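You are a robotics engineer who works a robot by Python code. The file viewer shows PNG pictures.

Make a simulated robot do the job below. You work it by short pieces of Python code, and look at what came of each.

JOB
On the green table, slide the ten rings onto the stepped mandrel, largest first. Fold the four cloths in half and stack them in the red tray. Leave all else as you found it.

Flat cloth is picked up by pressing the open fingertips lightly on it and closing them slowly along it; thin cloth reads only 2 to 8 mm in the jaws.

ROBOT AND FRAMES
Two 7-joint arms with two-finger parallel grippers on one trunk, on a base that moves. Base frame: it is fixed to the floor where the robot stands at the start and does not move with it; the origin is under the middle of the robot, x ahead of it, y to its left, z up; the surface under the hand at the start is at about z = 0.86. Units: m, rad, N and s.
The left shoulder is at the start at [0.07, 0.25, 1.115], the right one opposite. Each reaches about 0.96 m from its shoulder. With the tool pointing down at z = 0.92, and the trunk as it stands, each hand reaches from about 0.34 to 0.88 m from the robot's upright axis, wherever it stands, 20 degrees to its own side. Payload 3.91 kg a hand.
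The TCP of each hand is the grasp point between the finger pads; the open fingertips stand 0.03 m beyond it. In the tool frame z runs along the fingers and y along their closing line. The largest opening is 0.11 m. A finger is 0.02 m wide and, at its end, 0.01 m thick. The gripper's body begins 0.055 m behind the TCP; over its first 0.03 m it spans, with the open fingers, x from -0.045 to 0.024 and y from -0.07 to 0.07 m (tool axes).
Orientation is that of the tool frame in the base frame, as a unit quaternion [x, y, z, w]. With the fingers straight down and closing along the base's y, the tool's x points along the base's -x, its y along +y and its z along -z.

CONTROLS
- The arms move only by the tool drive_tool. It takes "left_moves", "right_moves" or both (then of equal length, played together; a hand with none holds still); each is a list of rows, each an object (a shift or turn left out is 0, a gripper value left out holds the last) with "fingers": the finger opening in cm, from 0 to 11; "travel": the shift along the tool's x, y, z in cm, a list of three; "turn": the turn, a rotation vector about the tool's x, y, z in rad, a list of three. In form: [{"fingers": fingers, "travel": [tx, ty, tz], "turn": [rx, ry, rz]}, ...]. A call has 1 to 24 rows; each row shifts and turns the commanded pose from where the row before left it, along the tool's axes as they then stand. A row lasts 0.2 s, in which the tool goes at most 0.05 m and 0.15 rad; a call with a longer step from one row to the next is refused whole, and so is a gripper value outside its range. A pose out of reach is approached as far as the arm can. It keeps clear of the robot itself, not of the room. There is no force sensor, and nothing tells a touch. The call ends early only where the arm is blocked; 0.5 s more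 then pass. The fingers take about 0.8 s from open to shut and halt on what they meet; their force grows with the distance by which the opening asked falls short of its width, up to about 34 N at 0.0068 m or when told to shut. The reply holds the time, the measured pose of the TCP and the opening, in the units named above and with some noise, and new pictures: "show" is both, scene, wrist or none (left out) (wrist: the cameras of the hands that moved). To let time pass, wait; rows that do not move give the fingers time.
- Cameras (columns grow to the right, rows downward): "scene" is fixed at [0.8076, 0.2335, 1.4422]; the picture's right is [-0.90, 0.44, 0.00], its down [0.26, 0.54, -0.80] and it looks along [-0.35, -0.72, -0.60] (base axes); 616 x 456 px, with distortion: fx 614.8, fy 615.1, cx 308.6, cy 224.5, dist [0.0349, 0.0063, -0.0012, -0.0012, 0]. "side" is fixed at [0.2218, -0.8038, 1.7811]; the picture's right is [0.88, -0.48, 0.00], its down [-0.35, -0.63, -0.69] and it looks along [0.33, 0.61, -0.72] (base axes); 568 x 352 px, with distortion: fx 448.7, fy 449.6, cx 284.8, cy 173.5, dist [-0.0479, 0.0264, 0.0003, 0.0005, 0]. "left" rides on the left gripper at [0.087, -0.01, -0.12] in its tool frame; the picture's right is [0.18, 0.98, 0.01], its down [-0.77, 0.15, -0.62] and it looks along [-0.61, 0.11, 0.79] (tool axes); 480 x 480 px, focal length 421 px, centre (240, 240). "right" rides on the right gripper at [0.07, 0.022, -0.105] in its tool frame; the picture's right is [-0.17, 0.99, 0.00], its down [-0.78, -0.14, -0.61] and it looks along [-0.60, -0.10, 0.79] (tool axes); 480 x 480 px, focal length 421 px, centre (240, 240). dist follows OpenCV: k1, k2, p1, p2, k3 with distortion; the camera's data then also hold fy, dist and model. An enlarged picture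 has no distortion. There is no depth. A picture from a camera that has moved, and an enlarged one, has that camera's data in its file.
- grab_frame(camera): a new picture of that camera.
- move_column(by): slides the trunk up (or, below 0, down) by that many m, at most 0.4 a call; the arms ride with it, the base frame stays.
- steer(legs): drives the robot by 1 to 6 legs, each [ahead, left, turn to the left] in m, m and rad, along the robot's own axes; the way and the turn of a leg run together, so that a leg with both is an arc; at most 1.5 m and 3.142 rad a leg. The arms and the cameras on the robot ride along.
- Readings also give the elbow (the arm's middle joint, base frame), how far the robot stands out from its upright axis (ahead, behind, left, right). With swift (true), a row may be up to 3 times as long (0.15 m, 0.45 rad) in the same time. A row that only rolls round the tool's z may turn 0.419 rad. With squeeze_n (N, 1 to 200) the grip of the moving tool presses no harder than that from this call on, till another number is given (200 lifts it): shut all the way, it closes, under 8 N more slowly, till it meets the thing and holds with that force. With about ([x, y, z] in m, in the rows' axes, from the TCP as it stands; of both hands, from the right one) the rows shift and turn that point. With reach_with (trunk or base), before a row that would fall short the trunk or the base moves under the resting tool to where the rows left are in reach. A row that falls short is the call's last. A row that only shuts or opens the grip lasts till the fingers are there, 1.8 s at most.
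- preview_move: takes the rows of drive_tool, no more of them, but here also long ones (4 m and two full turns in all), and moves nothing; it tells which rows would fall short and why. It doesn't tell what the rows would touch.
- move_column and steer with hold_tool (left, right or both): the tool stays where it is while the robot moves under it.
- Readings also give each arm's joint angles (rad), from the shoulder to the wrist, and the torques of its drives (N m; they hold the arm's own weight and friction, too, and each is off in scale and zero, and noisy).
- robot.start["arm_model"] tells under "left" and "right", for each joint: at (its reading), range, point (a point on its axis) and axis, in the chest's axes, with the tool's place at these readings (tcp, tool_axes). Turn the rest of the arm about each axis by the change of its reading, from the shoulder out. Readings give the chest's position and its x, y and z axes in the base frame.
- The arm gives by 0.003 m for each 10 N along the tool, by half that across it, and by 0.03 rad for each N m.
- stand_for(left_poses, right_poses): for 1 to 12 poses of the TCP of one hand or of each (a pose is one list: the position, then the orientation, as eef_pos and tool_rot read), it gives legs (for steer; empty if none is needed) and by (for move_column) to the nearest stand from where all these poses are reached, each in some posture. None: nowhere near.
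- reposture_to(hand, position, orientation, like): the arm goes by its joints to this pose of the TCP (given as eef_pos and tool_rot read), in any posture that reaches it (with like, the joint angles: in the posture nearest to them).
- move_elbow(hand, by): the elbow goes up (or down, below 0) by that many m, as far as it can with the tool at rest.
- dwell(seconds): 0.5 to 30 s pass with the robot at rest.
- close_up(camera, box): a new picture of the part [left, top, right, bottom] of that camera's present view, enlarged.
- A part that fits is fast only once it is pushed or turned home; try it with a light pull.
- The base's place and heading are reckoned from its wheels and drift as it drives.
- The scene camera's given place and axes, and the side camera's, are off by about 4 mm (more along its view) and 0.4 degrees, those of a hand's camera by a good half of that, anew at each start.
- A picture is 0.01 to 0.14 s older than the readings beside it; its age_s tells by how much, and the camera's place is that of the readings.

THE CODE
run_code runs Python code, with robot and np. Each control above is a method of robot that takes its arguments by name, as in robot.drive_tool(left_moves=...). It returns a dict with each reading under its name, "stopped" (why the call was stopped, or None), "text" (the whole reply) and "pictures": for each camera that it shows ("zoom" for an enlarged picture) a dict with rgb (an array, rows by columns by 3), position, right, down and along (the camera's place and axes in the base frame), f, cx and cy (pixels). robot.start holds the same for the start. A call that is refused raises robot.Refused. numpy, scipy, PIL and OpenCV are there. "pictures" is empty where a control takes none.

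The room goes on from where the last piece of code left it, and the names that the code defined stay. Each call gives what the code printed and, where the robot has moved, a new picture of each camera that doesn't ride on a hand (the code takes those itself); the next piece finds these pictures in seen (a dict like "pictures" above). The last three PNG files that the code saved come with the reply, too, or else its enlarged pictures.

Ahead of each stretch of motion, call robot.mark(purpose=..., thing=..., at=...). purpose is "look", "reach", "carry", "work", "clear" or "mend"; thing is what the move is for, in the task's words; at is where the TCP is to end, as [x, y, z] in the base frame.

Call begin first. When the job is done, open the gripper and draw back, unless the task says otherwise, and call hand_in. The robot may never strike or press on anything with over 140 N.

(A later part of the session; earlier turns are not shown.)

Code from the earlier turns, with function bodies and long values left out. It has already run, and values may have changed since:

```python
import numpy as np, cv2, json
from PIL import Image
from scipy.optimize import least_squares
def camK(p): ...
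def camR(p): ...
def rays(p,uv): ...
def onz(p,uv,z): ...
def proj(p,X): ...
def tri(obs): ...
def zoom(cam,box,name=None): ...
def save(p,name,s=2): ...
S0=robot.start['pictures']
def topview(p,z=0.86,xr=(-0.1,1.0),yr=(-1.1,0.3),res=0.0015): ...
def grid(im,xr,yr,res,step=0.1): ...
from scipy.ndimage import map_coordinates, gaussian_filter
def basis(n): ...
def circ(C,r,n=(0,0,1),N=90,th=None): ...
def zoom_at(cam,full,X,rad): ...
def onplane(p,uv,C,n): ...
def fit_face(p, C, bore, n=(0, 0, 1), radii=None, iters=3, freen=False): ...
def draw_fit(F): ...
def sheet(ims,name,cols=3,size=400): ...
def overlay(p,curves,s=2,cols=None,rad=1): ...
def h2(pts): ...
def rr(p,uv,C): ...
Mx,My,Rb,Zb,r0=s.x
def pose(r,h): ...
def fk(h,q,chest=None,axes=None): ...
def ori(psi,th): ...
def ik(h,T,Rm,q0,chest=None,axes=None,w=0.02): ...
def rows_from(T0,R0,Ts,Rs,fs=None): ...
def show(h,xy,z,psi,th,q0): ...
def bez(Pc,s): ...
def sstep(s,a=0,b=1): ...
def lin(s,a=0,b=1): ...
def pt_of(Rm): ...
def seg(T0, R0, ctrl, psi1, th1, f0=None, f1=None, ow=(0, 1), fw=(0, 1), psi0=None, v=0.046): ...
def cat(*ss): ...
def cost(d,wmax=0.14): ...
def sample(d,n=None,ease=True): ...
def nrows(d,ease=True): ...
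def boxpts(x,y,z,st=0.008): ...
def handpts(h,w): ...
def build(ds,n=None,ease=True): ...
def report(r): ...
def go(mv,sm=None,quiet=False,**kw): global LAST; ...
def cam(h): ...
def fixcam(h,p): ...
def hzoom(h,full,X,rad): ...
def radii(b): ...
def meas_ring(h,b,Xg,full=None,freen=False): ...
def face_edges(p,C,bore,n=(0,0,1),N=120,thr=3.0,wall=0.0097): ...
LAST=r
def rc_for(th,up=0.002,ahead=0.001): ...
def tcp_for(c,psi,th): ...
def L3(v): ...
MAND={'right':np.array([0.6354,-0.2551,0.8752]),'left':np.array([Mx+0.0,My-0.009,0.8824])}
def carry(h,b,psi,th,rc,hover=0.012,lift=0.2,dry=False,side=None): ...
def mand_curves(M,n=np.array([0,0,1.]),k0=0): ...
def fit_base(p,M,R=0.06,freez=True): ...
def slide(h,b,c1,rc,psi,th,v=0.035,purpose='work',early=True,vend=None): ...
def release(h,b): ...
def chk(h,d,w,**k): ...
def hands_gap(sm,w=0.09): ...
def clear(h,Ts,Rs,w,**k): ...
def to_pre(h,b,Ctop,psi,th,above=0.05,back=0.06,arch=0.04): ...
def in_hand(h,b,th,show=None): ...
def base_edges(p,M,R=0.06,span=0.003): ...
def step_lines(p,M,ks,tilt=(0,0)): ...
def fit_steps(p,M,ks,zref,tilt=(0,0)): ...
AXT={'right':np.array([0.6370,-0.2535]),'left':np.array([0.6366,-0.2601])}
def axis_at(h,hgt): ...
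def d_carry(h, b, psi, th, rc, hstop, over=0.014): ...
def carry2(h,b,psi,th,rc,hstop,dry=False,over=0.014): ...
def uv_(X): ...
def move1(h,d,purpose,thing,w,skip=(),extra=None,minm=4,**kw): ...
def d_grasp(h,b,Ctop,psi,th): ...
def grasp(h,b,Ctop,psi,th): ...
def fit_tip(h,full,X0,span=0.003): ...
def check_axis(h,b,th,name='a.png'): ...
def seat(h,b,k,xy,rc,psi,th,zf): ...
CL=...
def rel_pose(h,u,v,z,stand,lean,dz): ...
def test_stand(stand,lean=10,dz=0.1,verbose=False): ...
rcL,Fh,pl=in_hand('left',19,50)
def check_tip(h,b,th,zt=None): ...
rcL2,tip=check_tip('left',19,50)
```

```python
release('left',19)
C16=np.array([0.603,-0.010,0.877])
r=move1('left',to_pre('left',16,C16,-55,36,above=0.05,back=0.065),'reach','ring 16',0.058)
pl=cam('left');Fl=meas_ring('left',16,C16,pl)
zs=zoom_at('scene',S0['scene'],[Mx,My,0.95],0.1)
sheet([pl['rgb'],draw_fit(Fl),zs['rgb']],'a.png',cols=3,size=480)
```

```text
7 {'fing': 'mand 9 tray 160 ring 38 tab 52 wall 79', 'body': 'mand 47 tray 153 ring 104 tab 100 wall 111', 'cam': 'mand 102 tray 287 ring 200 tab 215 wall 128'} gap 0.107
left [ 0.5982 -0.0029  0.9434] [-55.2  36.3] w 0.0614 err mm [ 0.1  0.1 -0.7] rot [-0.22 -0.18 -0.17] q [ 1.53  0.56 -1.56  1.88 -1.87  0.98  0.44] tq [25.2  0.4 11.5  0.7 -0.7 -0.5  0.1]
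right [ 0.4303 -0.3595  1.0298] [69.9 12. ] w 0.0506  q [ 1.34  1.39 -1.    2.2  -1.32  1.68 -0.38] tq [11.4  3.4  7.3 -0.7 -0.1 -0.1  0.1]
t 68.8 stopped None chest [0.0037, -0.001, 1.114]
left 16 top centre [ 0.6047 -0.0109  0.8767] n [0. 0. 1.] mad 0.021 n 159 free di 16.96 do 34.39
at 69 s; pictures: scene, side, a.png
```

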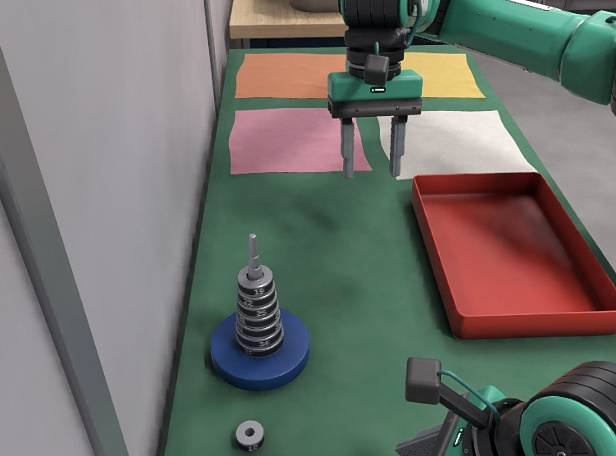

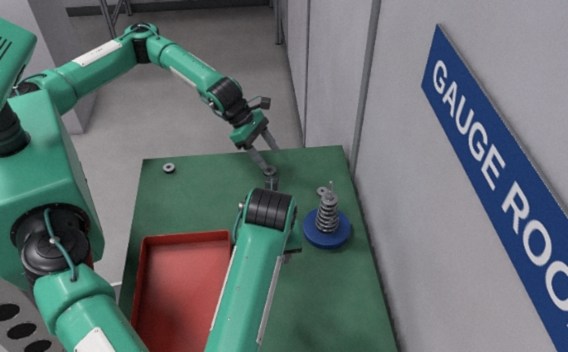

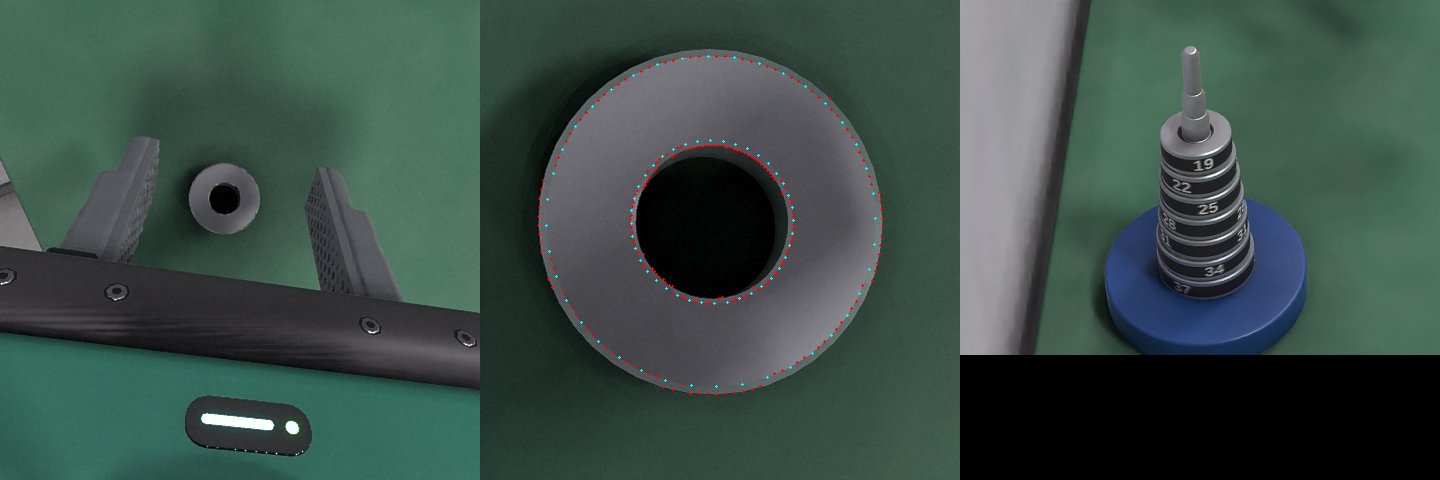

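```python
rcL=grasp('left',16,Fl['C'],-55,36)
assert abs(LAST['left_grip_width']-0.035)<0.003 and np.linalg.norm(rcL-rc_for(36))<0.003
r=carry2('left',16,-55,36,rcL,0.167,over=0.016)
rcL2,tip=check_tip('left',16,36)
```

```text
4 {'fing': 'mand 162 tray 204 ring 135 tab 1 wall 199', 'body': 'mand 226 tray 185 ring 174 tab 50 wall 213', 'cam': 'mand 236 tray 269 ring 212 tab 164 wall 211'} gap 0.31
left [ 0.6007 -0.0036  0.8943] [-55.1  35.9] w 0.0352 err mm [0.9 0.3 0.4] rot [ 0.06  0.12 -0.09] q [ 1.45  0.55 -1.59  1.85 -1.95  0.94  0.44] tq [24.4  1.8 11.8  1.7 -0.6 -0.6 -0. ]
right [ 0.4303 -0.3595  1.0297] [69.9 12. ] w 0.0506  q [ 1.34  1.39 -1.    2.2  -1.32  1.68 -0.38] tq [12.3  2.9  7.1 -1.1 -0.  -0.2  0. ]
t 70.4 stopped None chest [0.0037, -0.0011, 1.114]
left 16 top centre [ 0.6055 -0.0107  0.877 ] n [-0.006 -0.007  1.   ] mad 0.022 n 209 free di 16.98 do 34.36
in tool [-7.57  0.04 25.13] nominal [-7.58  0.   24.96]
13 {'fing': 'mand 22 tray 212 ring 134 tab 2 wall 76', 'body': 'mand 97 tray 186 ring 176 tab 50 wall 87', 'cam': 'mand 181 tray 270 ring 212 tab 165 wall 84', 'ring': 'mand 19 tray 225 ring 129 tab 10 wall 104'} gap 0.079
left [ 0.632  -0.2537  1.0817] [-55.1  36. ] w 0.0352 err mm [ 0.2 -0.1 -0.6] rot [ 0.09 -0.06 -0.09] q [ 1.74 -0.09 -1.47  1.23 -1.68  1.12  0.42] tq [27.6  2.9 11.1 -0.3 -0.7 -0.6  0. ]
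right [ 0.4303 -0.3596  1.0296] [69.9 12. ] w 0.0506  q [ 1.34  1.39 -1.    2.2  -1.32  1.68 -0.38] tq [11.8  3.4  7.2 -1.  -0.1 -0.1  0. ]
t 73.8 stopped None chest [0.0039, -0.0025, 1.1146]
left 16 top centre [ 0.6366 -0.26    1.0706] n [-0.199 -0.121  0.973] mad 0.199 n 123 free di 16.33 do 33.11
in tool [-4.42 -1.83 19.53] nominal [-7.58  0.   24.96]
tip [ 0.6364 -0.2604  1.0446] r 0.00325 score 90
ring [ 0.638  -0.2591  1.0633] tip-ring mm [ -1.6   -1.27 -18.7 ]
at 74 s; pictures: scene, side, a.png
```

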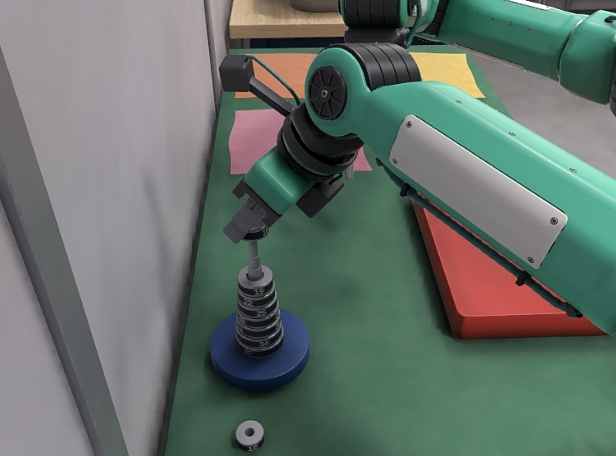

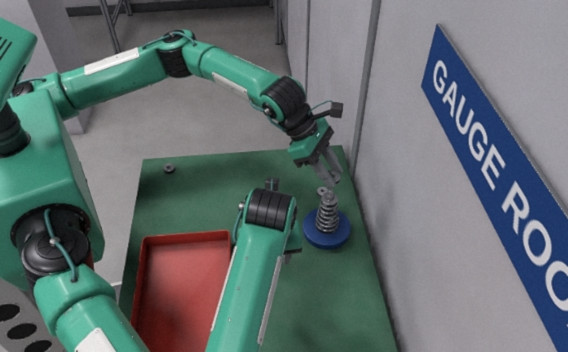

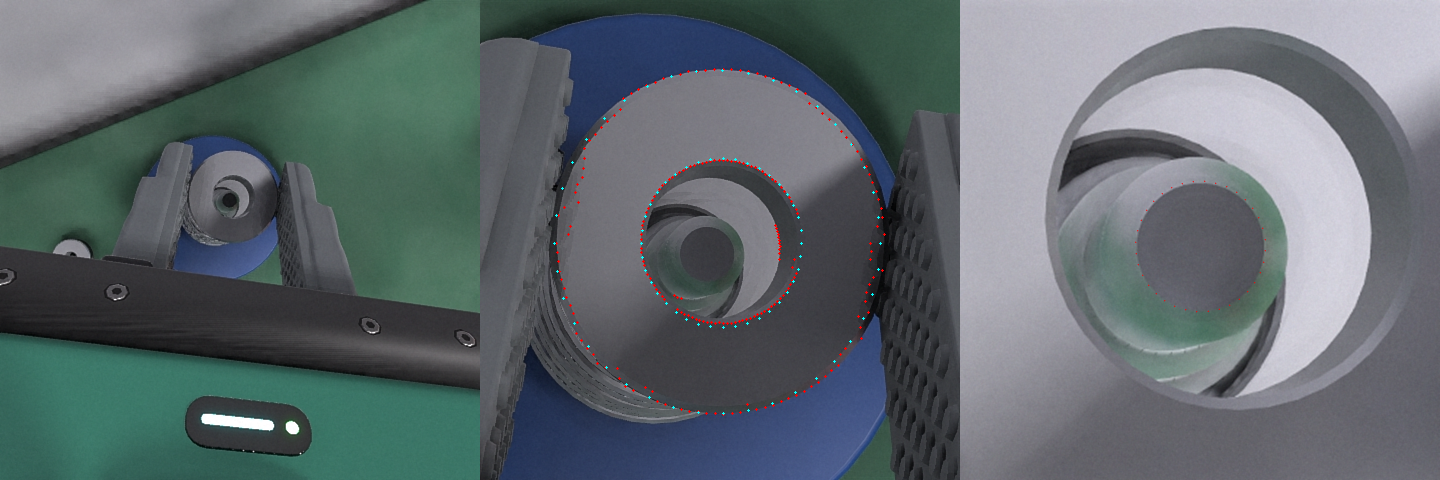

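```python
def verify(h,b,rc,tip=None,name='a.png'):
    p=cam(h);T,Rm=pose(LAST,h);C=T+Rm@rc+[0,0,0.0075]
    pz=hzoom(h,p,C,b/2000+0.014);pz['rgb']=np.clip(pz['rgb']*1.4,0,255).astype(np.uint8)
    cs=[circ(C,radii(b)[0],N=50),circ(C,radii(b)[1],N=70),circ(C-[0,0,0.0145],b/2000,N=50)]
    if tip is not None: cs.append(circ(tip,0.0032,N=30));print('ring',(C-[0,0,0.0075]).round(4),'tip-ring',((tip-C+[0,0,0.0075])*1000).round(2))
    Image.fromarray(overlay(pz,cs,s=1.8)).save(name)
verify('left',16,rcL,tip)
```

```text
ring [ 0.6369 -0.2608  1.0569] tip-ring [ -0.49   0.4  -12.31]
at 74 s; pictures: a.png
```

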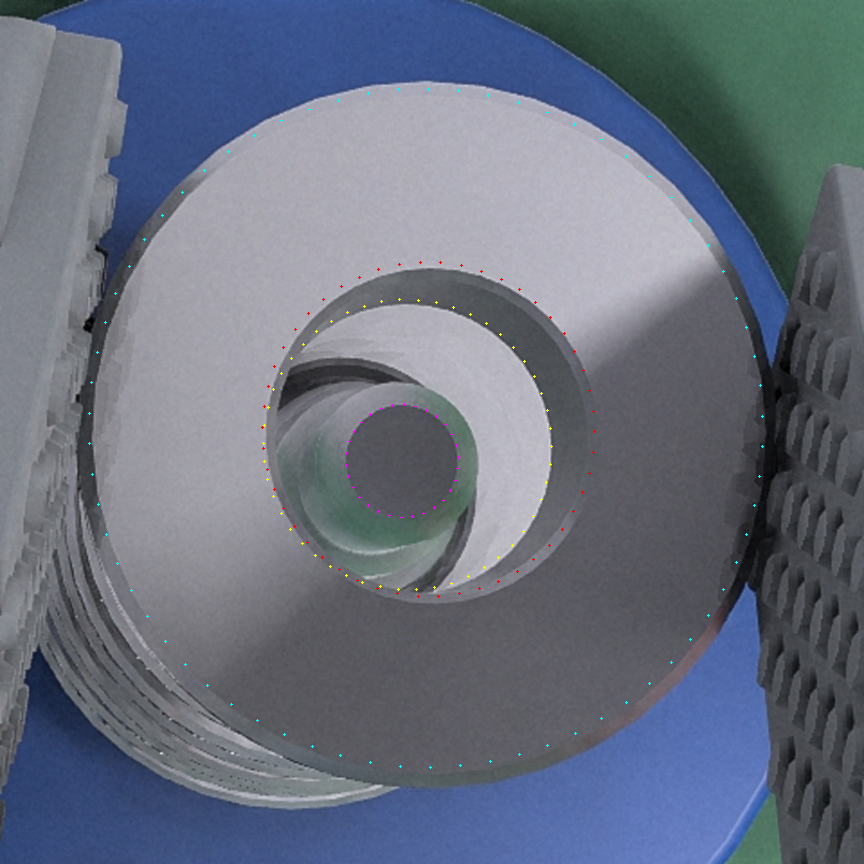

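```python
seat('left',16,7,tip[:2]+[0.0004,-0.0003],rcL,-55,36,0.8825)
```

```text
left [ 0.6318 -0.2533  1.0211] [-55.   36.1] w 0.0352 err mm [-0.1  0.3  1.3] rot [ 0.01 -0.14  0.02] q [ 1.66 -0.08 -1.53  1.27 -1.76  1.05  0.46] tq [26.5  2.  11.  -0.1 -0.5 -0.2 -0. ]
right [ 0.4303 -0.3595  1.0297] [69.9 12. ] w 0.0506  q [ 1.34  1.39 -1.    2.2  -1.32  1.68 -0.38] tq [12.1  3.   7.  -0.  -0.  -0.2  0.1]
t 75.3 stopped None chest [0.0039, -0.0025, 1.1146]
ring now [ 0.6368 -0.2604  0.9963]
at 75 s; pictures: scene, side, a.png
```

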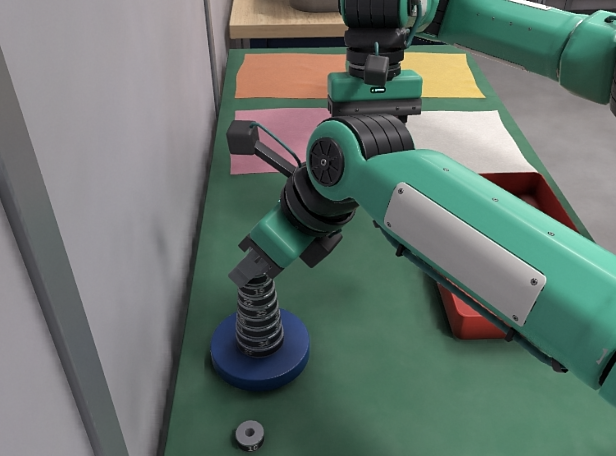

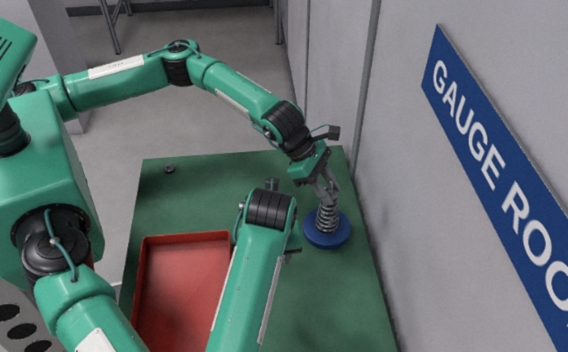

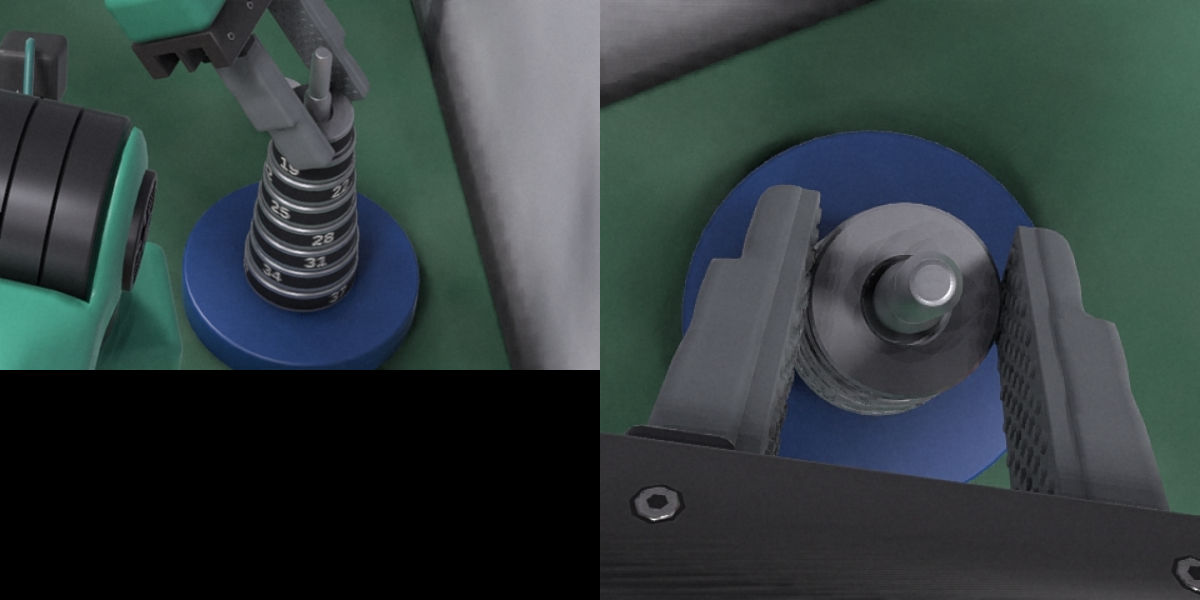

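```python
for psi in(-80,-95,-110): show('left',(0.357,0.136),0.867,psi,36,LAST['left_joint angles'])
release('left',16)
C13=np.array([0.357,0.136,0.877])
r=move1('left',to_pre('left',13,C13,-100,36,above=0.05,back=0.06),'reach','ring 13',0.055)
pl=cam('left');Image.fromarray(pl['rgb']).save('b.png');Fl=meas_ring('left',13,C13,pl)
zs=zoom_at('scene',S0['scene'],[Mx,My,0.95],0.1)
sheet([pl['rgb'],draw_fit(Fl),zs['rgb']],'a.png',cols=3,size=480)
```

```text
left [0.36 0.14] 0.867 -80 36 q [ 1.46  1.17 -1.74  2.49 -1.74  0.82 -0.1 ] err 0.0049 0.022 elbow [0.24 0.61 1.09] wrist [0.34 0.26 1.04]
left [0.36 0.14] 0.867 -95 36 q [ 1.42  1.15 -1.67  2.43 -1.52  0.89 -0.47] err 0.0000 0.000 elbow [0.25 0.61 1.09] wrist [0.37 0.26 1.04]
left [0.36 0.14] 0.867 -110 36 q [ 1.35  1.1  -1.57  2.34 -1.34  1.03 -0.8 ] err 0.0000 0.000 elbow [0.27 0.6  1.07] wrist [0.4  0.25 1.04]
12 {'fing': 'mand 9 tray 123 ring 37 tab 52 wall 77', 'body': 'mand 45 tray 167 ring 105 tab 100 wall 93', 'cam': 'mand 112 tray 276 ring 200 tab 215 wall 90'} gap 0.086
left [0.3573 0.1433 0.9431] [-99.9  36.3] w 0.0583 err mm [-1.2 -1.1 -1. ] rot [-0.29  0.15  0.15] q [ 1.41  1.14 -1.46  2.44 -1.33  1.04 -0.53] tq [13.8  2.4  8.2  1.4 -0.2 -0.5  0. ]
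right [ 0.4304 -0.359   1.0298] [69.9 12. ] w 0.0506  q [ 1.34  1.39 -1.    2.2  -1.32  1.68 -0.38] tq [12.5  3.2  7.8 -0.5 -0.  -0.1  0.1]
t 79.5 stopped None chest [0.003, -0.0005, 1.1139]
left 13 top centre [0.3574 0.1394 0.8756] n [0. 0. 1.] mad 0.021 n 178 free di 13.96 do 31.39
at 80 s; pictures: scene, side, b.png, a.png
```

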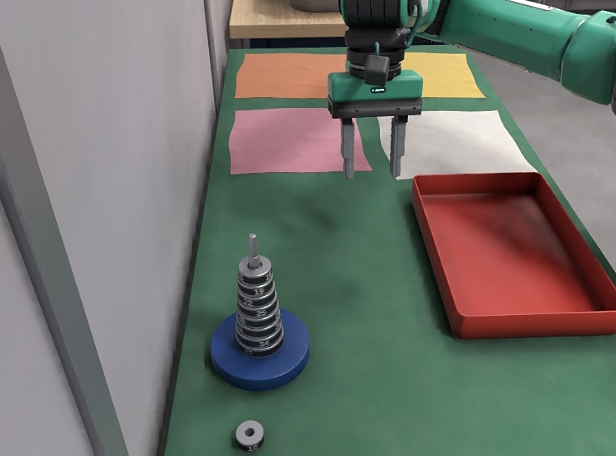

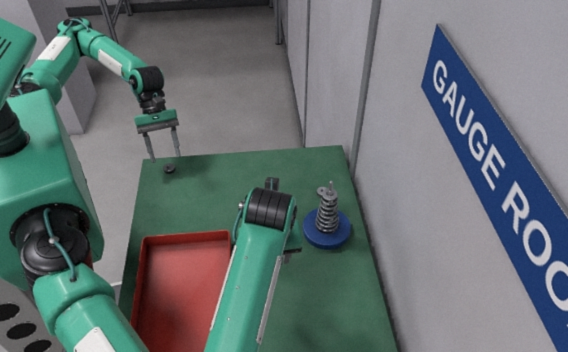

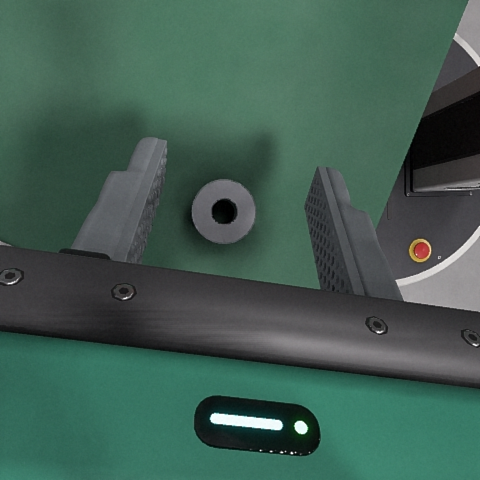

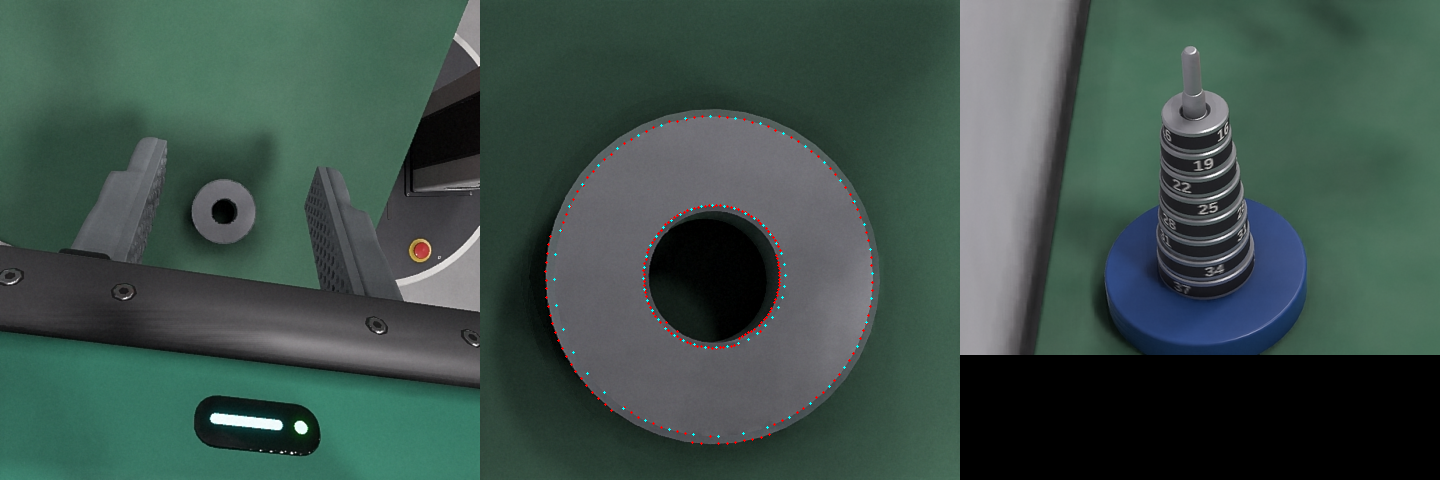

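```python
rcL=grasp('left',13,Fl['C'],-100,36)
assert abs(LAST['left_grip_width']-0.032)<0.003 and np.linalg.norm(rcL-rc_for(36))<0.002
AXT['left']=np.array([0.6365,-0.2605])
r=carry2('left',13,-55,36,rcL,0.167,over=0.016)
pl=cam('left');tip,imt=fit_tip('left',pl,np.r_[AXT['left'],1.045],span=0.002)
verify('left',13,rcL,tip)
```

```text
4 {'fing': 'mand 393 tray 233 ring 392 tab 0 wall 479', 'body': 'mand 436 tray 271 ring 392 tab 48 wall 455', 'cam': 'mand 459 tray 282 ring 436 tab 163 wall 487'} gap 0.431
left [0.3579 0.1479 0.8929] [-100.    35.9] w 0.0319 err mm [-1.   0.1  0.2] rot [0.12 0.17 0.04] q [ 1.33  1.14 -1.55  2.42 -1.46  0.97 -0.58] tq [13.8  4.   8.7  2.8 -0.2 -0.5  0. ]
right [ 0.4303 -0.359   1.0299] [69.9 12. ] w 0.0506  q [ 1.33  1.39 -1.    2.2  -1.32  1.68 -0.38] tq [12.1  3.   7.2 -0.6  0.  -0.1  0.1]
t 81.2 stopped None chest [0.003, -0.0005, 1.115]
left 13 top centre [0.3563 0.1395 0.8759] n [0.    0.001 1.   ] mad 0.021 n 168 free di 13.97 do 31.39
in tool [-7.46  0.03 24.91] nominal [-7.58  0.   24.96]
17 {'fing': 'mand 21 tray 203 ring 205 tab 0 wall 78', 'body': 'mand 97 tray 251 ring 243 tab 49 wall 87', 'cam': 'mand 181 tray 281 ring 360 tab 163 wall 85', 'ring': 'mand 18 tray 212 ring 214 tab 9 wall 104'} gap 0.079
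left [ 0.632  -0.253   1.0833] [-54.9  36. ] w 0.0319 err mm [0.4 0.4 1.3] rot [ 0.1  -0.19  0.05] q [ 1.79 -0.09 -1.53  1.23 -1.62  1.08  0.42] tq [27.   2.8 11.5 -1.2 -0.7 -0.6  0.1]
right [ 0.4304 -0.3597  1.0295] [69.9 12. ] w 0.0506  q [ 1.37  1.39 -1.03  2.2  -1.32  1.67 -0.38] tq [12.2  2.6  7.  -0.8 -0.  -0.1  0. ]
t 85.8 stopped None chest [0.0041, -0.0026, 1.1145]
tip [ 0.6364 -0.2602  1.0446] r 0.0031 score 94
ring [ 0.637  -0.26    1.0588] tip-ring [ -0.57  -0.23 -14.17]
at 86 s; pictures: scene, side, a.png
```

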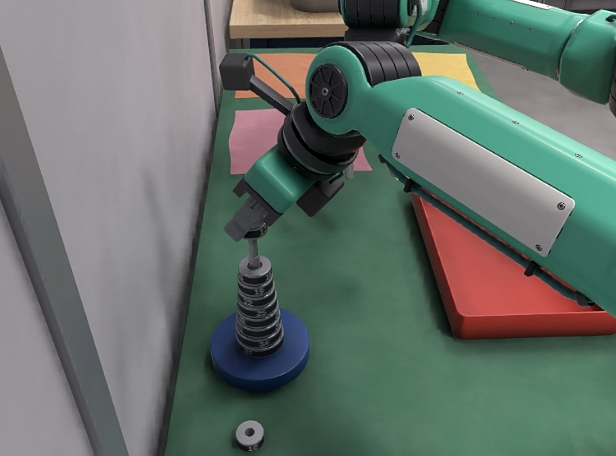

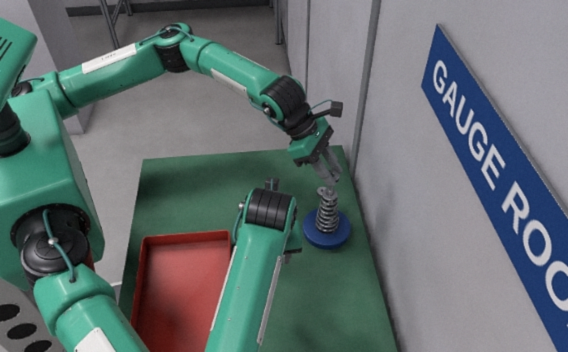

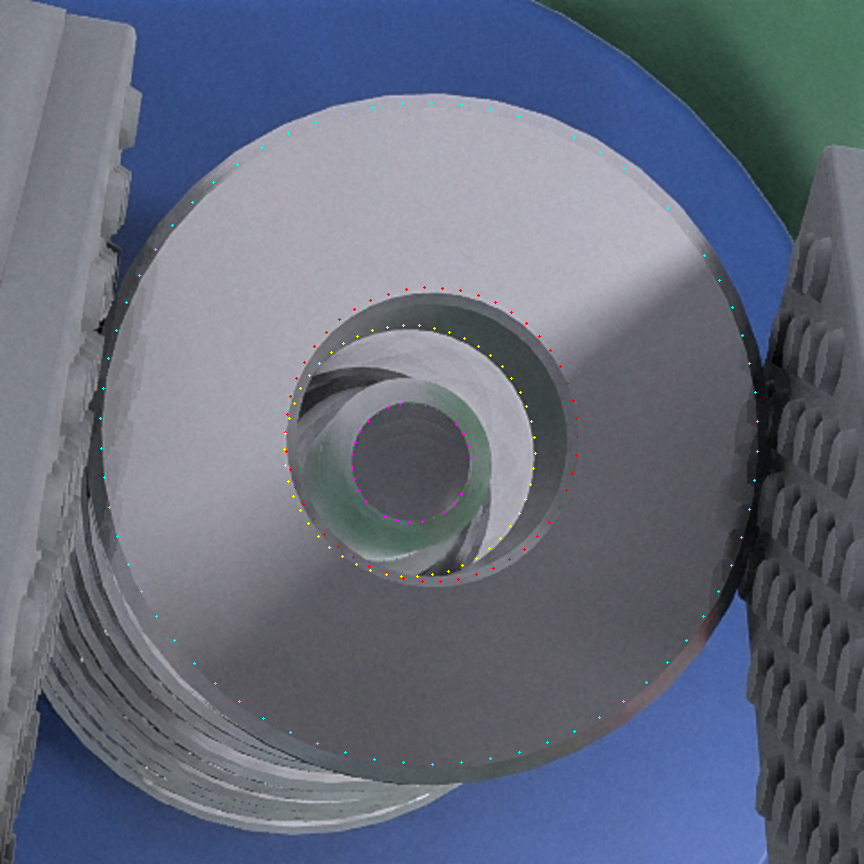

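```python
seat('left',13,8,tip[:2]+[0.0004,-0.0003],rcL,-55,36,0.8824)
```

```text
left [ 0.6315 -0.2536  1.0355] [-55.   36.2] w 0.0319 err mm [-0.4 -0.1  1.1] rot [-0.04 -0.23  0.04] q [ 1.73 -0.08 -1.58  1.26 -1.69  1.02  0.46] tq [24.4  1.8  9.7  0.2 -0.2 -0.3  0.1]
right [ 0.4303 -0.3596  1.0296] [69.9 12. ] w 0.0506  q [ 1.37  1.39 -1.03  2.2  -1.32  1.67 -0.38] tq [11.8  3.1  7.2 -0.8 -0.1 -0.2  0.1]
t 87.2 stopped None chest [0.004, -0.0025, 1.1146]
ring now [ 0.6365 -0.2607  1.011 ]
at 87 s; pictures: scene, side, a.png
```

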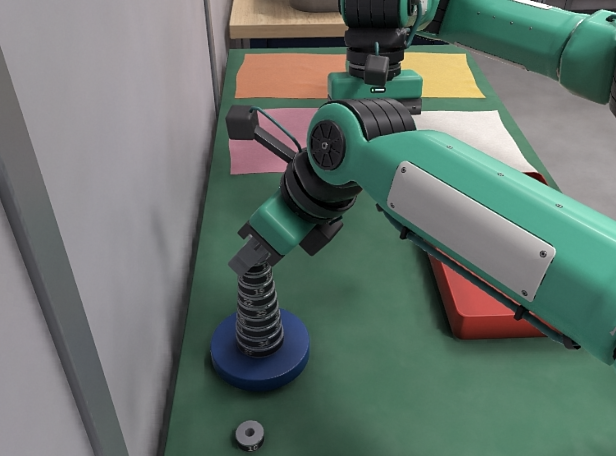

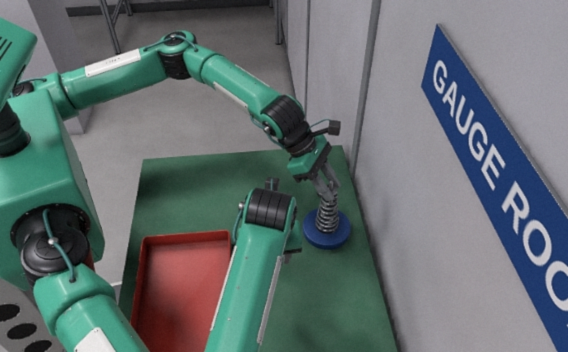

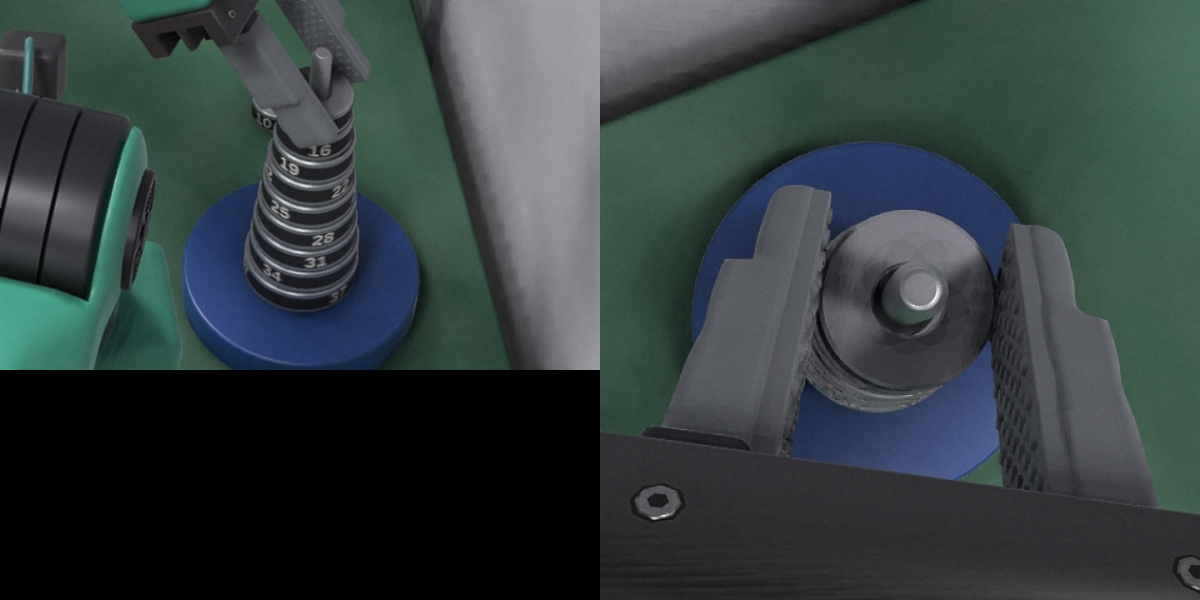

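```python
release('left',13)
C10=np.array([0.6943,-0.1513,0.8775])
r=move1('left',to_pre('left',10,C10,-55,36,above=0.05,back=0.055),'reach','ring 10',0.052)
pl=cam('left');Fl=meas_ring('left',10,C10,pl)
sheet([pl['rgb'],draw_fit(Fl)],'a.png',cols=2,size=480)
```

```text
6 {'fing': 'mand 8 tray 206 ring 39 tab 52 wall 62', 'body': 'mand 55 tray 192 ring 106 tab 100 wall 76', 'cam': 'mand 119 tray 318 ring 200 tab 215 wall 74'} gap 0.082
left [ 0.6893 -0.1447  0.9447] [-55.1  35.8] w 0.0561 err mm [-0.1 -0.4  0.1] rot [ 0.16  0.07 -0.06] q [ 1.59  0.14 -1.64  1.34 -1.72  0.9   0.31] tq [28.8  1.  11.8  0.2 -0.5 -0.5  0.1]
right [ 0.4301 -0.3597  1.0296] [69.9 12. ] w 0.0506  q [ 1.37  1.39 -1.03  2.2  -1.32  1.67 -0.38] tq [13.   2.4  7.3 -0.7 -0.1 -0.2  0. ]
t 89.6 stopped None chest [0.0041, -0.0019, 1.1158]
left 10 top centre [ 0.694  -0.1512  0.8827] n [0. 0. 1.] mad 0.264 n 105 free di 10.05 do 28.41
at 90 s; pictures: scene, side, a.png
```

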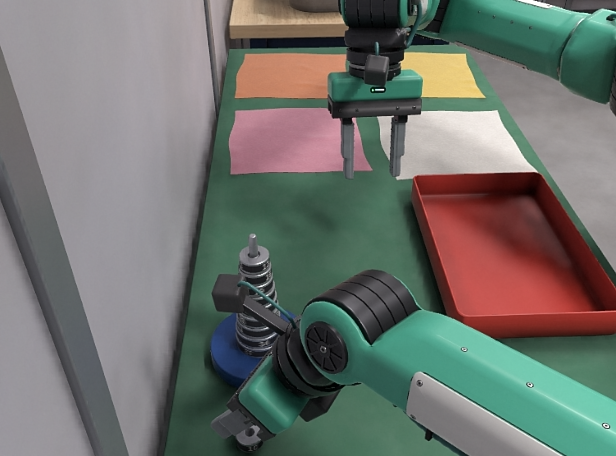

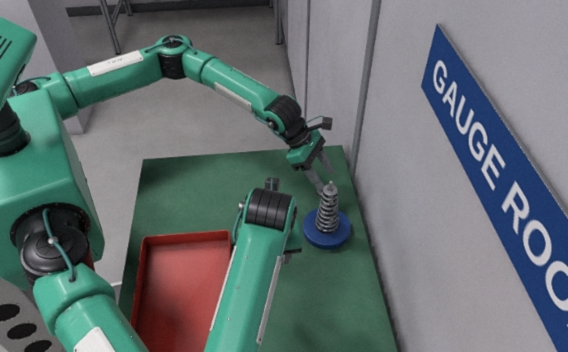

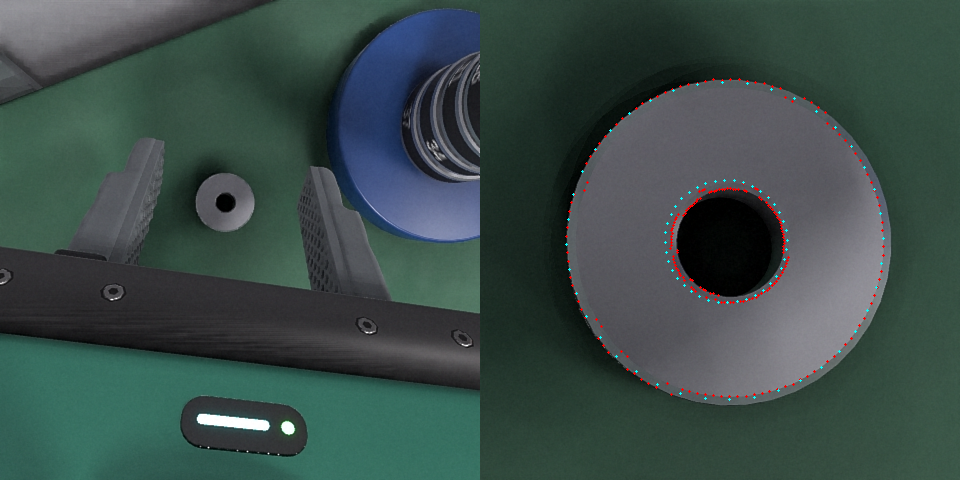

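```python
def fit_outline(h,b,C,freez=True):
    full=cam(h);p=hzoom(h,full,C,b/2000+0.017);im=gaussian_filter(p['rgb'].astype(float),(0.7,0.7,0));R_=b/2000+0.01;C=np.array(C,float)
    for it in range(2):
        e=[]
        for t in np.linspace(0,2*np.pi,120,endpoint=False):
            d=np.array([np.cos(t),np.sin(t),0]);rr_=R_+np.linspace(-0.002,0.002,81);uv=proj(p,C-[0,0,0.0008]+rr_[:,None]*d)
            v=np.array([map_coordinates(im[:,:,c],[uv[:,1],uv[:,0]],order=1) for c in range(3)]).T
            if v[-1,1]<1.12*v[-1,0]: continue
            g=-np.gradient(v[:,0]+v[:,2]);k=np.where(g>0.5*g.max())[0]
            j=k[-1]
            while g[j-1]>g[j]: j-=1
            e.append(uv[j])
        e=np.array(e)
        def f(x):
            c=C+np.r_[x[:2],x[2] if freez else 0]-[0,0,0.0008];return (np.linalg.norm(onplane(p,e,c,[0,0,1])-c,axis=1)-(R_-0.00005))*1000
        s=least_squares(f,np.zeros(3),loss='cauchy',f_scale=0.1,x_scale=0.001);C=C+np.r_[s.x[:2],s.x[2] if freez else 0]
    print('outline',C.round(4),len(e),'mad %.3f'%np.median(np.abs(s.fun)))
    Image.fromarray(overlay(p,[circ(C-[0,0,0.0008],R_),circ(C,radii(b)[0],N=40)],s=1.5)).save('a.png');return C
C10=fit_outline('left',10,[0.694,-0.1512,0.8777])
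```

```text
outline [ 0.6935 -0.1517  0.8778] 120 mad 0.006
at 90 s; pictures: a.png
```

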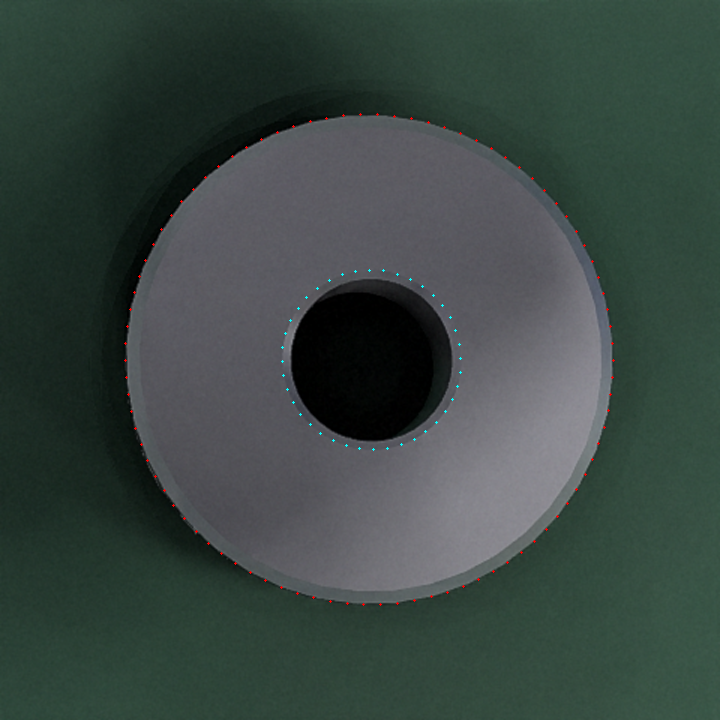

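```python
rcL=grasp('left',10,C10,-55,36)
T,Rm=pose(LAST,'left');Co=fit_outline('left',10,T+Rm@rc_for(36)+[0,0,0.0075]);rcO=Rm.T@(Co-[0,0,0.0075]-T);print(rcO*1000)
mv,sm=carry2('left',10,-55,36,rcO,0.167,over=0.016,dry=True)
```

```text
4 {'fing': 'mand 26 tray 221 ring 1000 tab 2 wall 64', 'body': 'mand 65 tray 184 ring 1000 tab 51 wall 76', 'cam': 'mand 108 tray 292 ring 1000 tab 165 wall 73'} gap 0.229
left [ 0.6886 -0.1447  0.8955] [-54.9  35.9] w 0.0284 err mm [-0.   0.   0.6] rot [-0.13  0.38  0.07] q [ 1.52  0.13 -1.67  1.32 -1.77  0.84  0.32] tq [28.6  0.1 10.9  0.9 -0.6 -0.6  0.1]
right [ 0.4303 -0.3597  1.0295] [69.9 12. ] w 0.0506  q [ 1.37  1.39 -1.03  2.2  -1.32  1.67 -0.38] tq [12.2  2.4  7.3 -0.7  0.  -0.1  0. ]
t 91.2 stopped None chest [0.0041, -0.002, 1.1158]
left 10 top centre [ 0.6936 -0.152   0.8773] n [ 0.019 -0.013  1.   ] mad 0.040 n 135 free di 10.95 do 28.35
in tool [-7.990e+00 -1.000e-02  2.592e+01] nominal [-7.58  0.   24.96]
outline [ 0.6936 -0.152   0.8778] 78 mad 0.005
[-7.62669775 -0.12392727 25.62454875]
11 {'fing': 'mand 21 tray 228 ring 1000 tab 3 wall 68', 'body': 'mand 65 tray 185 ring 1000 tab 51 wall 77', 'cam': 'mand 109 tray 293 ring 1000 tab 166 wall 74', 'ring': 'mand 19 tray 261 ring 1000 tab 11 wall 94'} gap 0.079
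every row is in reach
at 91 s; pictures: scene, side, a.png
```

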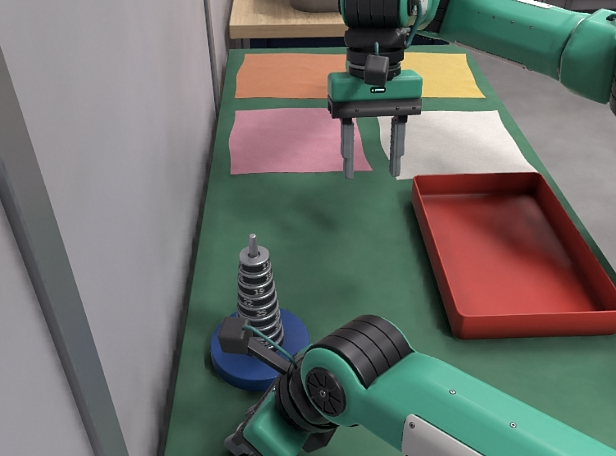

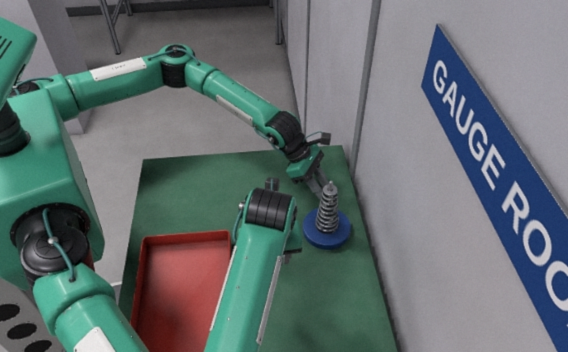

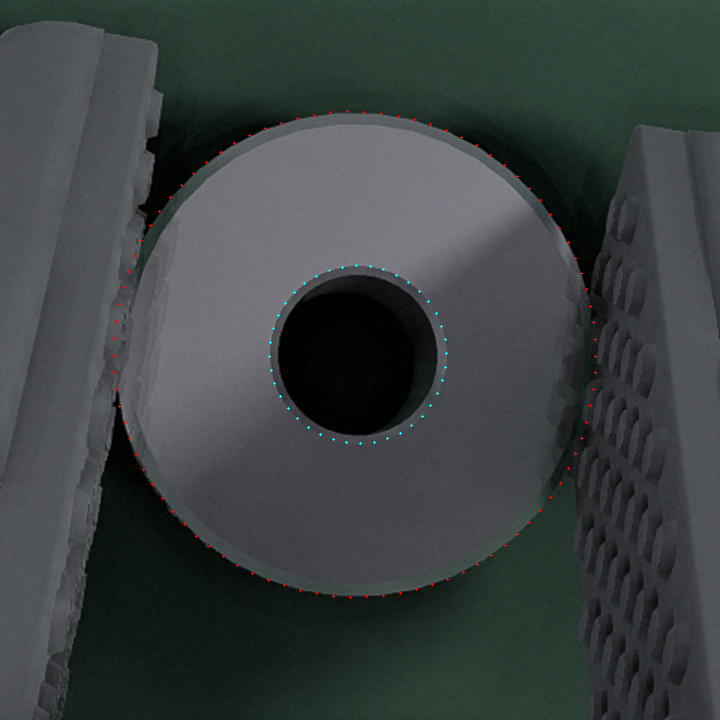

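```python
r=carry2('left',10,-55,36,rcO,0.166,over=0.016)
pl=cam('left');tip,imt=fit_tip('left',pl,np.r_[AXT['left'],1.045],span=0.001)
verify('left',10,rcO,tip)
```

```text
11 {'fing': 'mand 21 tray 228 ring 1000 tab 3 wall 68', 'body': 'mand 65 tray 185 ring 1000 tab 51 wall 77', 'cam': 'mand 109 tray 293 ring 1000 tab 166 wall 74', 'ring': 'mand 19 tray 261 ring 1000 tab 11 wall 94'} gap 0.079
left [ 0.6301 -0.253   1.0811] [-54.8  36.5] w 0.0284 err mm [-1.2  0.3 -0.6] rot [-0.32 -0.46  0.15] q [ 1.79 -0.08 -1.54  1.25 -1.63  1.06  0.44] tq [26.8  3.7 11.1 -1.2 -0.6 -0.6  0. ]
right [ 0.4304 -0.3597  1.0295] [69.9 12. ] w 0.0506  q [ 1.37  1.39 -1.04  2.2  -1.32  1.66 -0.38] tq [11.8  3.1  7.3 -0.4 -0.  -0.2  0. ]
t 93.8 stopped None chest [0.0041, -0.0024, 1.1176]
tip [ 0.6365 -0.2604  1.0446] r 0.00325 score 97
ring [ 0.6355 -0.2603  1.056 ] tip-ring [  0.94  -0.09 -11.37]
at 94 s; pictures: scene, side, a.png
```

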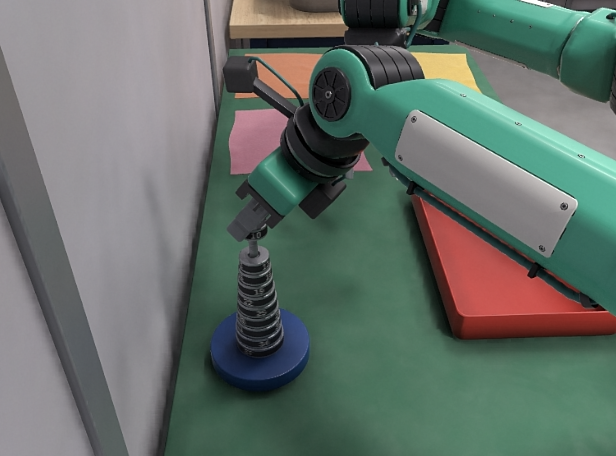

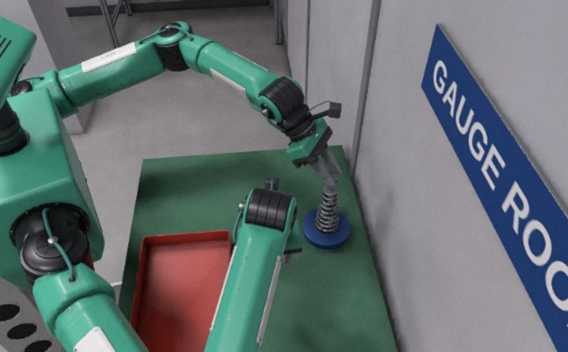

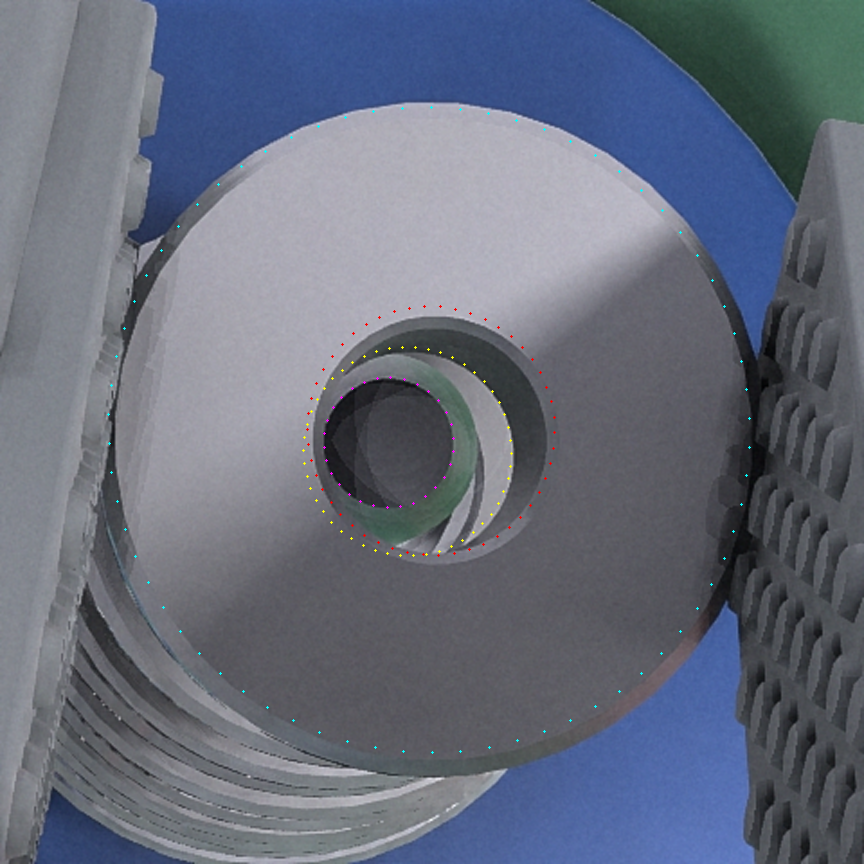

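```python
T0,R0_=pose(LAST,'left');Rg=ori(-55,36);xy=tip[:2]+[0.0004,-0.0002]
zs_=[1.0545,1.051,1.045,1.038,1.031,1.027,0.8824+0.1425]
Ts=[np.r_[xy,z]-Rg@rcO for z in zs_];Rs=[Rg]*len(Ts)
robot.mark(purpose='work',thing='ring 10',at=L3(Ts[-1]))
r=go({'left_moves':rows_from(T0,R0_,Ts,Rs)},{'left':(Ts,Rs)})
zs=zoom_at('side',S0['side'],[Mx,My,0.97],0.1);p=cam('left');pz=hzoom('left',p,MAND['left']+[0,0,0.15],0.04)
sheet([zs['rgb'],pz['rgb']],'a.png',cols=2,size=600)
```

```text
left [ 0.6319 -0.2531  1.0518] [-55.3  35.8] w 0.0284 err mm [0.2 0.3 1.7] rot [ 0.16  0.15 -0.35] q [ 1.75 -0.09 -1.57  1.25 -1.65  1.03  0.44] tq [24.5  3.3  9.2 -0.3 -0.6 -0.2  0. ]
right [ 0.43   -0.3596  1.0297] [69.9 12. ] w 0.0506  q [ 1.37  1.39 -1.04  2.2  -1.32  1.66 -0.38] tq [12.   2.9  7.  -0.8 -0.1 -0.2 -0. ]
t 95.3 stopped None chest [0.0037, -0.0023, 1.1177]
at 95 s; pictures: scene, side, a.png
```

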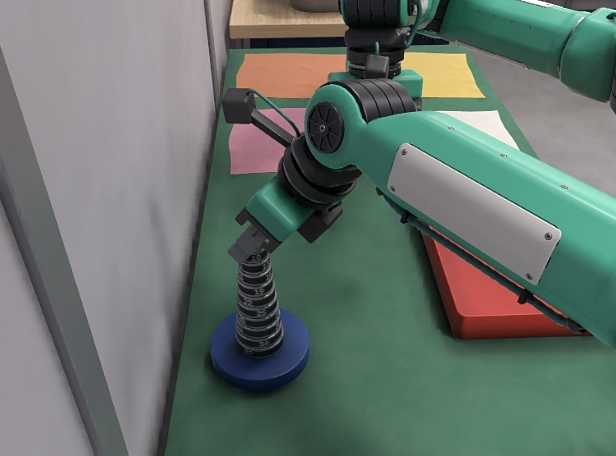

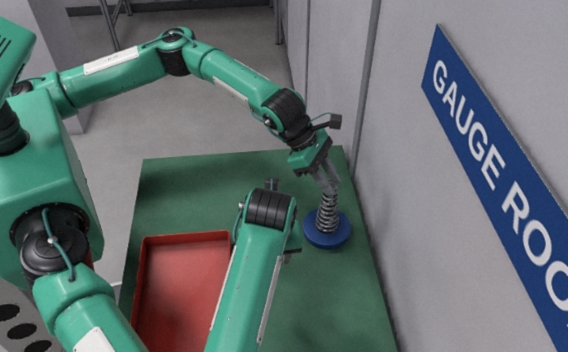

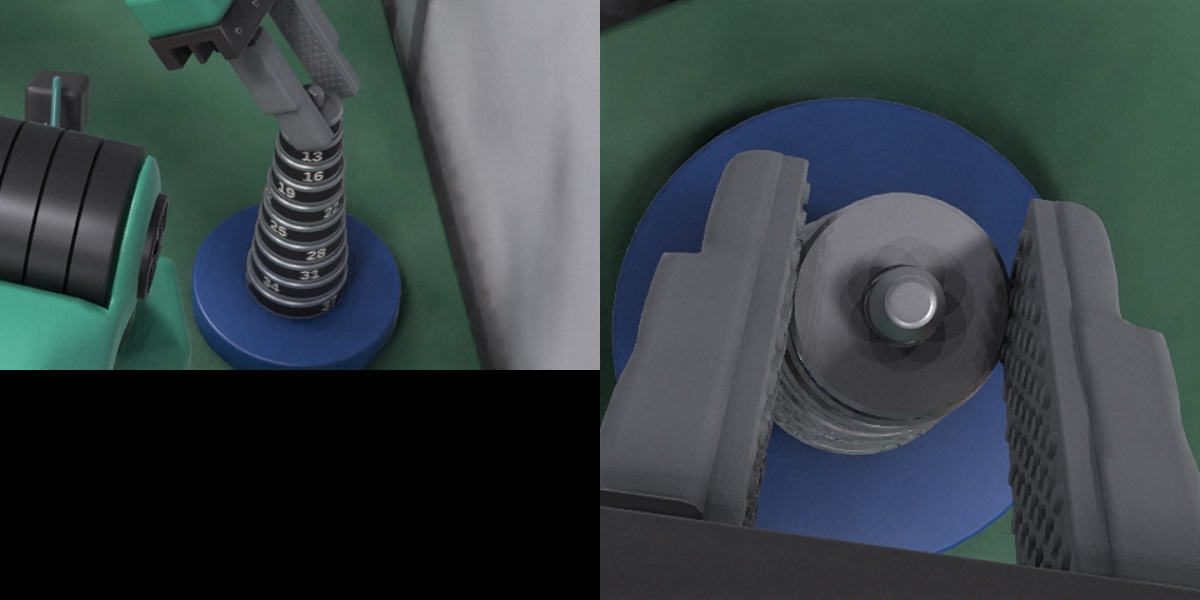

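```python
def pv_seq(seq,stand,lean,dz,half=0.1):
    mv={}
    for h,sg in(('left',1),('right',-1)):
        Ts=[];Rs=[]
        for k,z in seq:
            u,v=CL[k];T,Rm=rel_pose(h,u,v+sg*half,z,stand,lean,dz);Ts.append(T);Rs.append(Rm)
        T0,R0_=pose(LAST,h);mv[h+'_moves']=rows_from(T0,R0_,Ts,Rs)
    try: return robot.preview_move(**mv)['text']
    except robot.Refused as e: return 'REF '+str(e)
for lean in(0,6,10):
    print('lean',lean,pv_seq([('white',1.0),('white',0.86)],(-0.04,-0.5,0),lean,0.1))
for k in('orange','yellow','pink'):
    print(k,pv_seq([('white',1.0),(k,0.95),(k,0.86),(k,1.04),('tray1',1.04),('tray1',0.96),('tray2',0.87)],(-0.04,-0.5,0),10,0.1))
```

```text
lean 0 every row is in reach
lean 6 every row is in reach
lean 10 every row is in reach
orange every row is in reach
yellow left hand would fall short: row 5 (row 5: joint 4 at its end (1 is at the shoulder); short by 0.294 m and 0.0 rad; another posture of the arm reaches the last pose; with reach_with the robot looks for a place from which the rows are in reach)
right hand would fall short: row 5 (row 5: the arm would meet the other arm; short by 0.146 m and 0.0 rad; another posture of the arm reaches the last pose; with reach_with the robot looks for a place from which the rows are in reach)
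pink every row is in reach
at 95 s; pictures: scene, side
```

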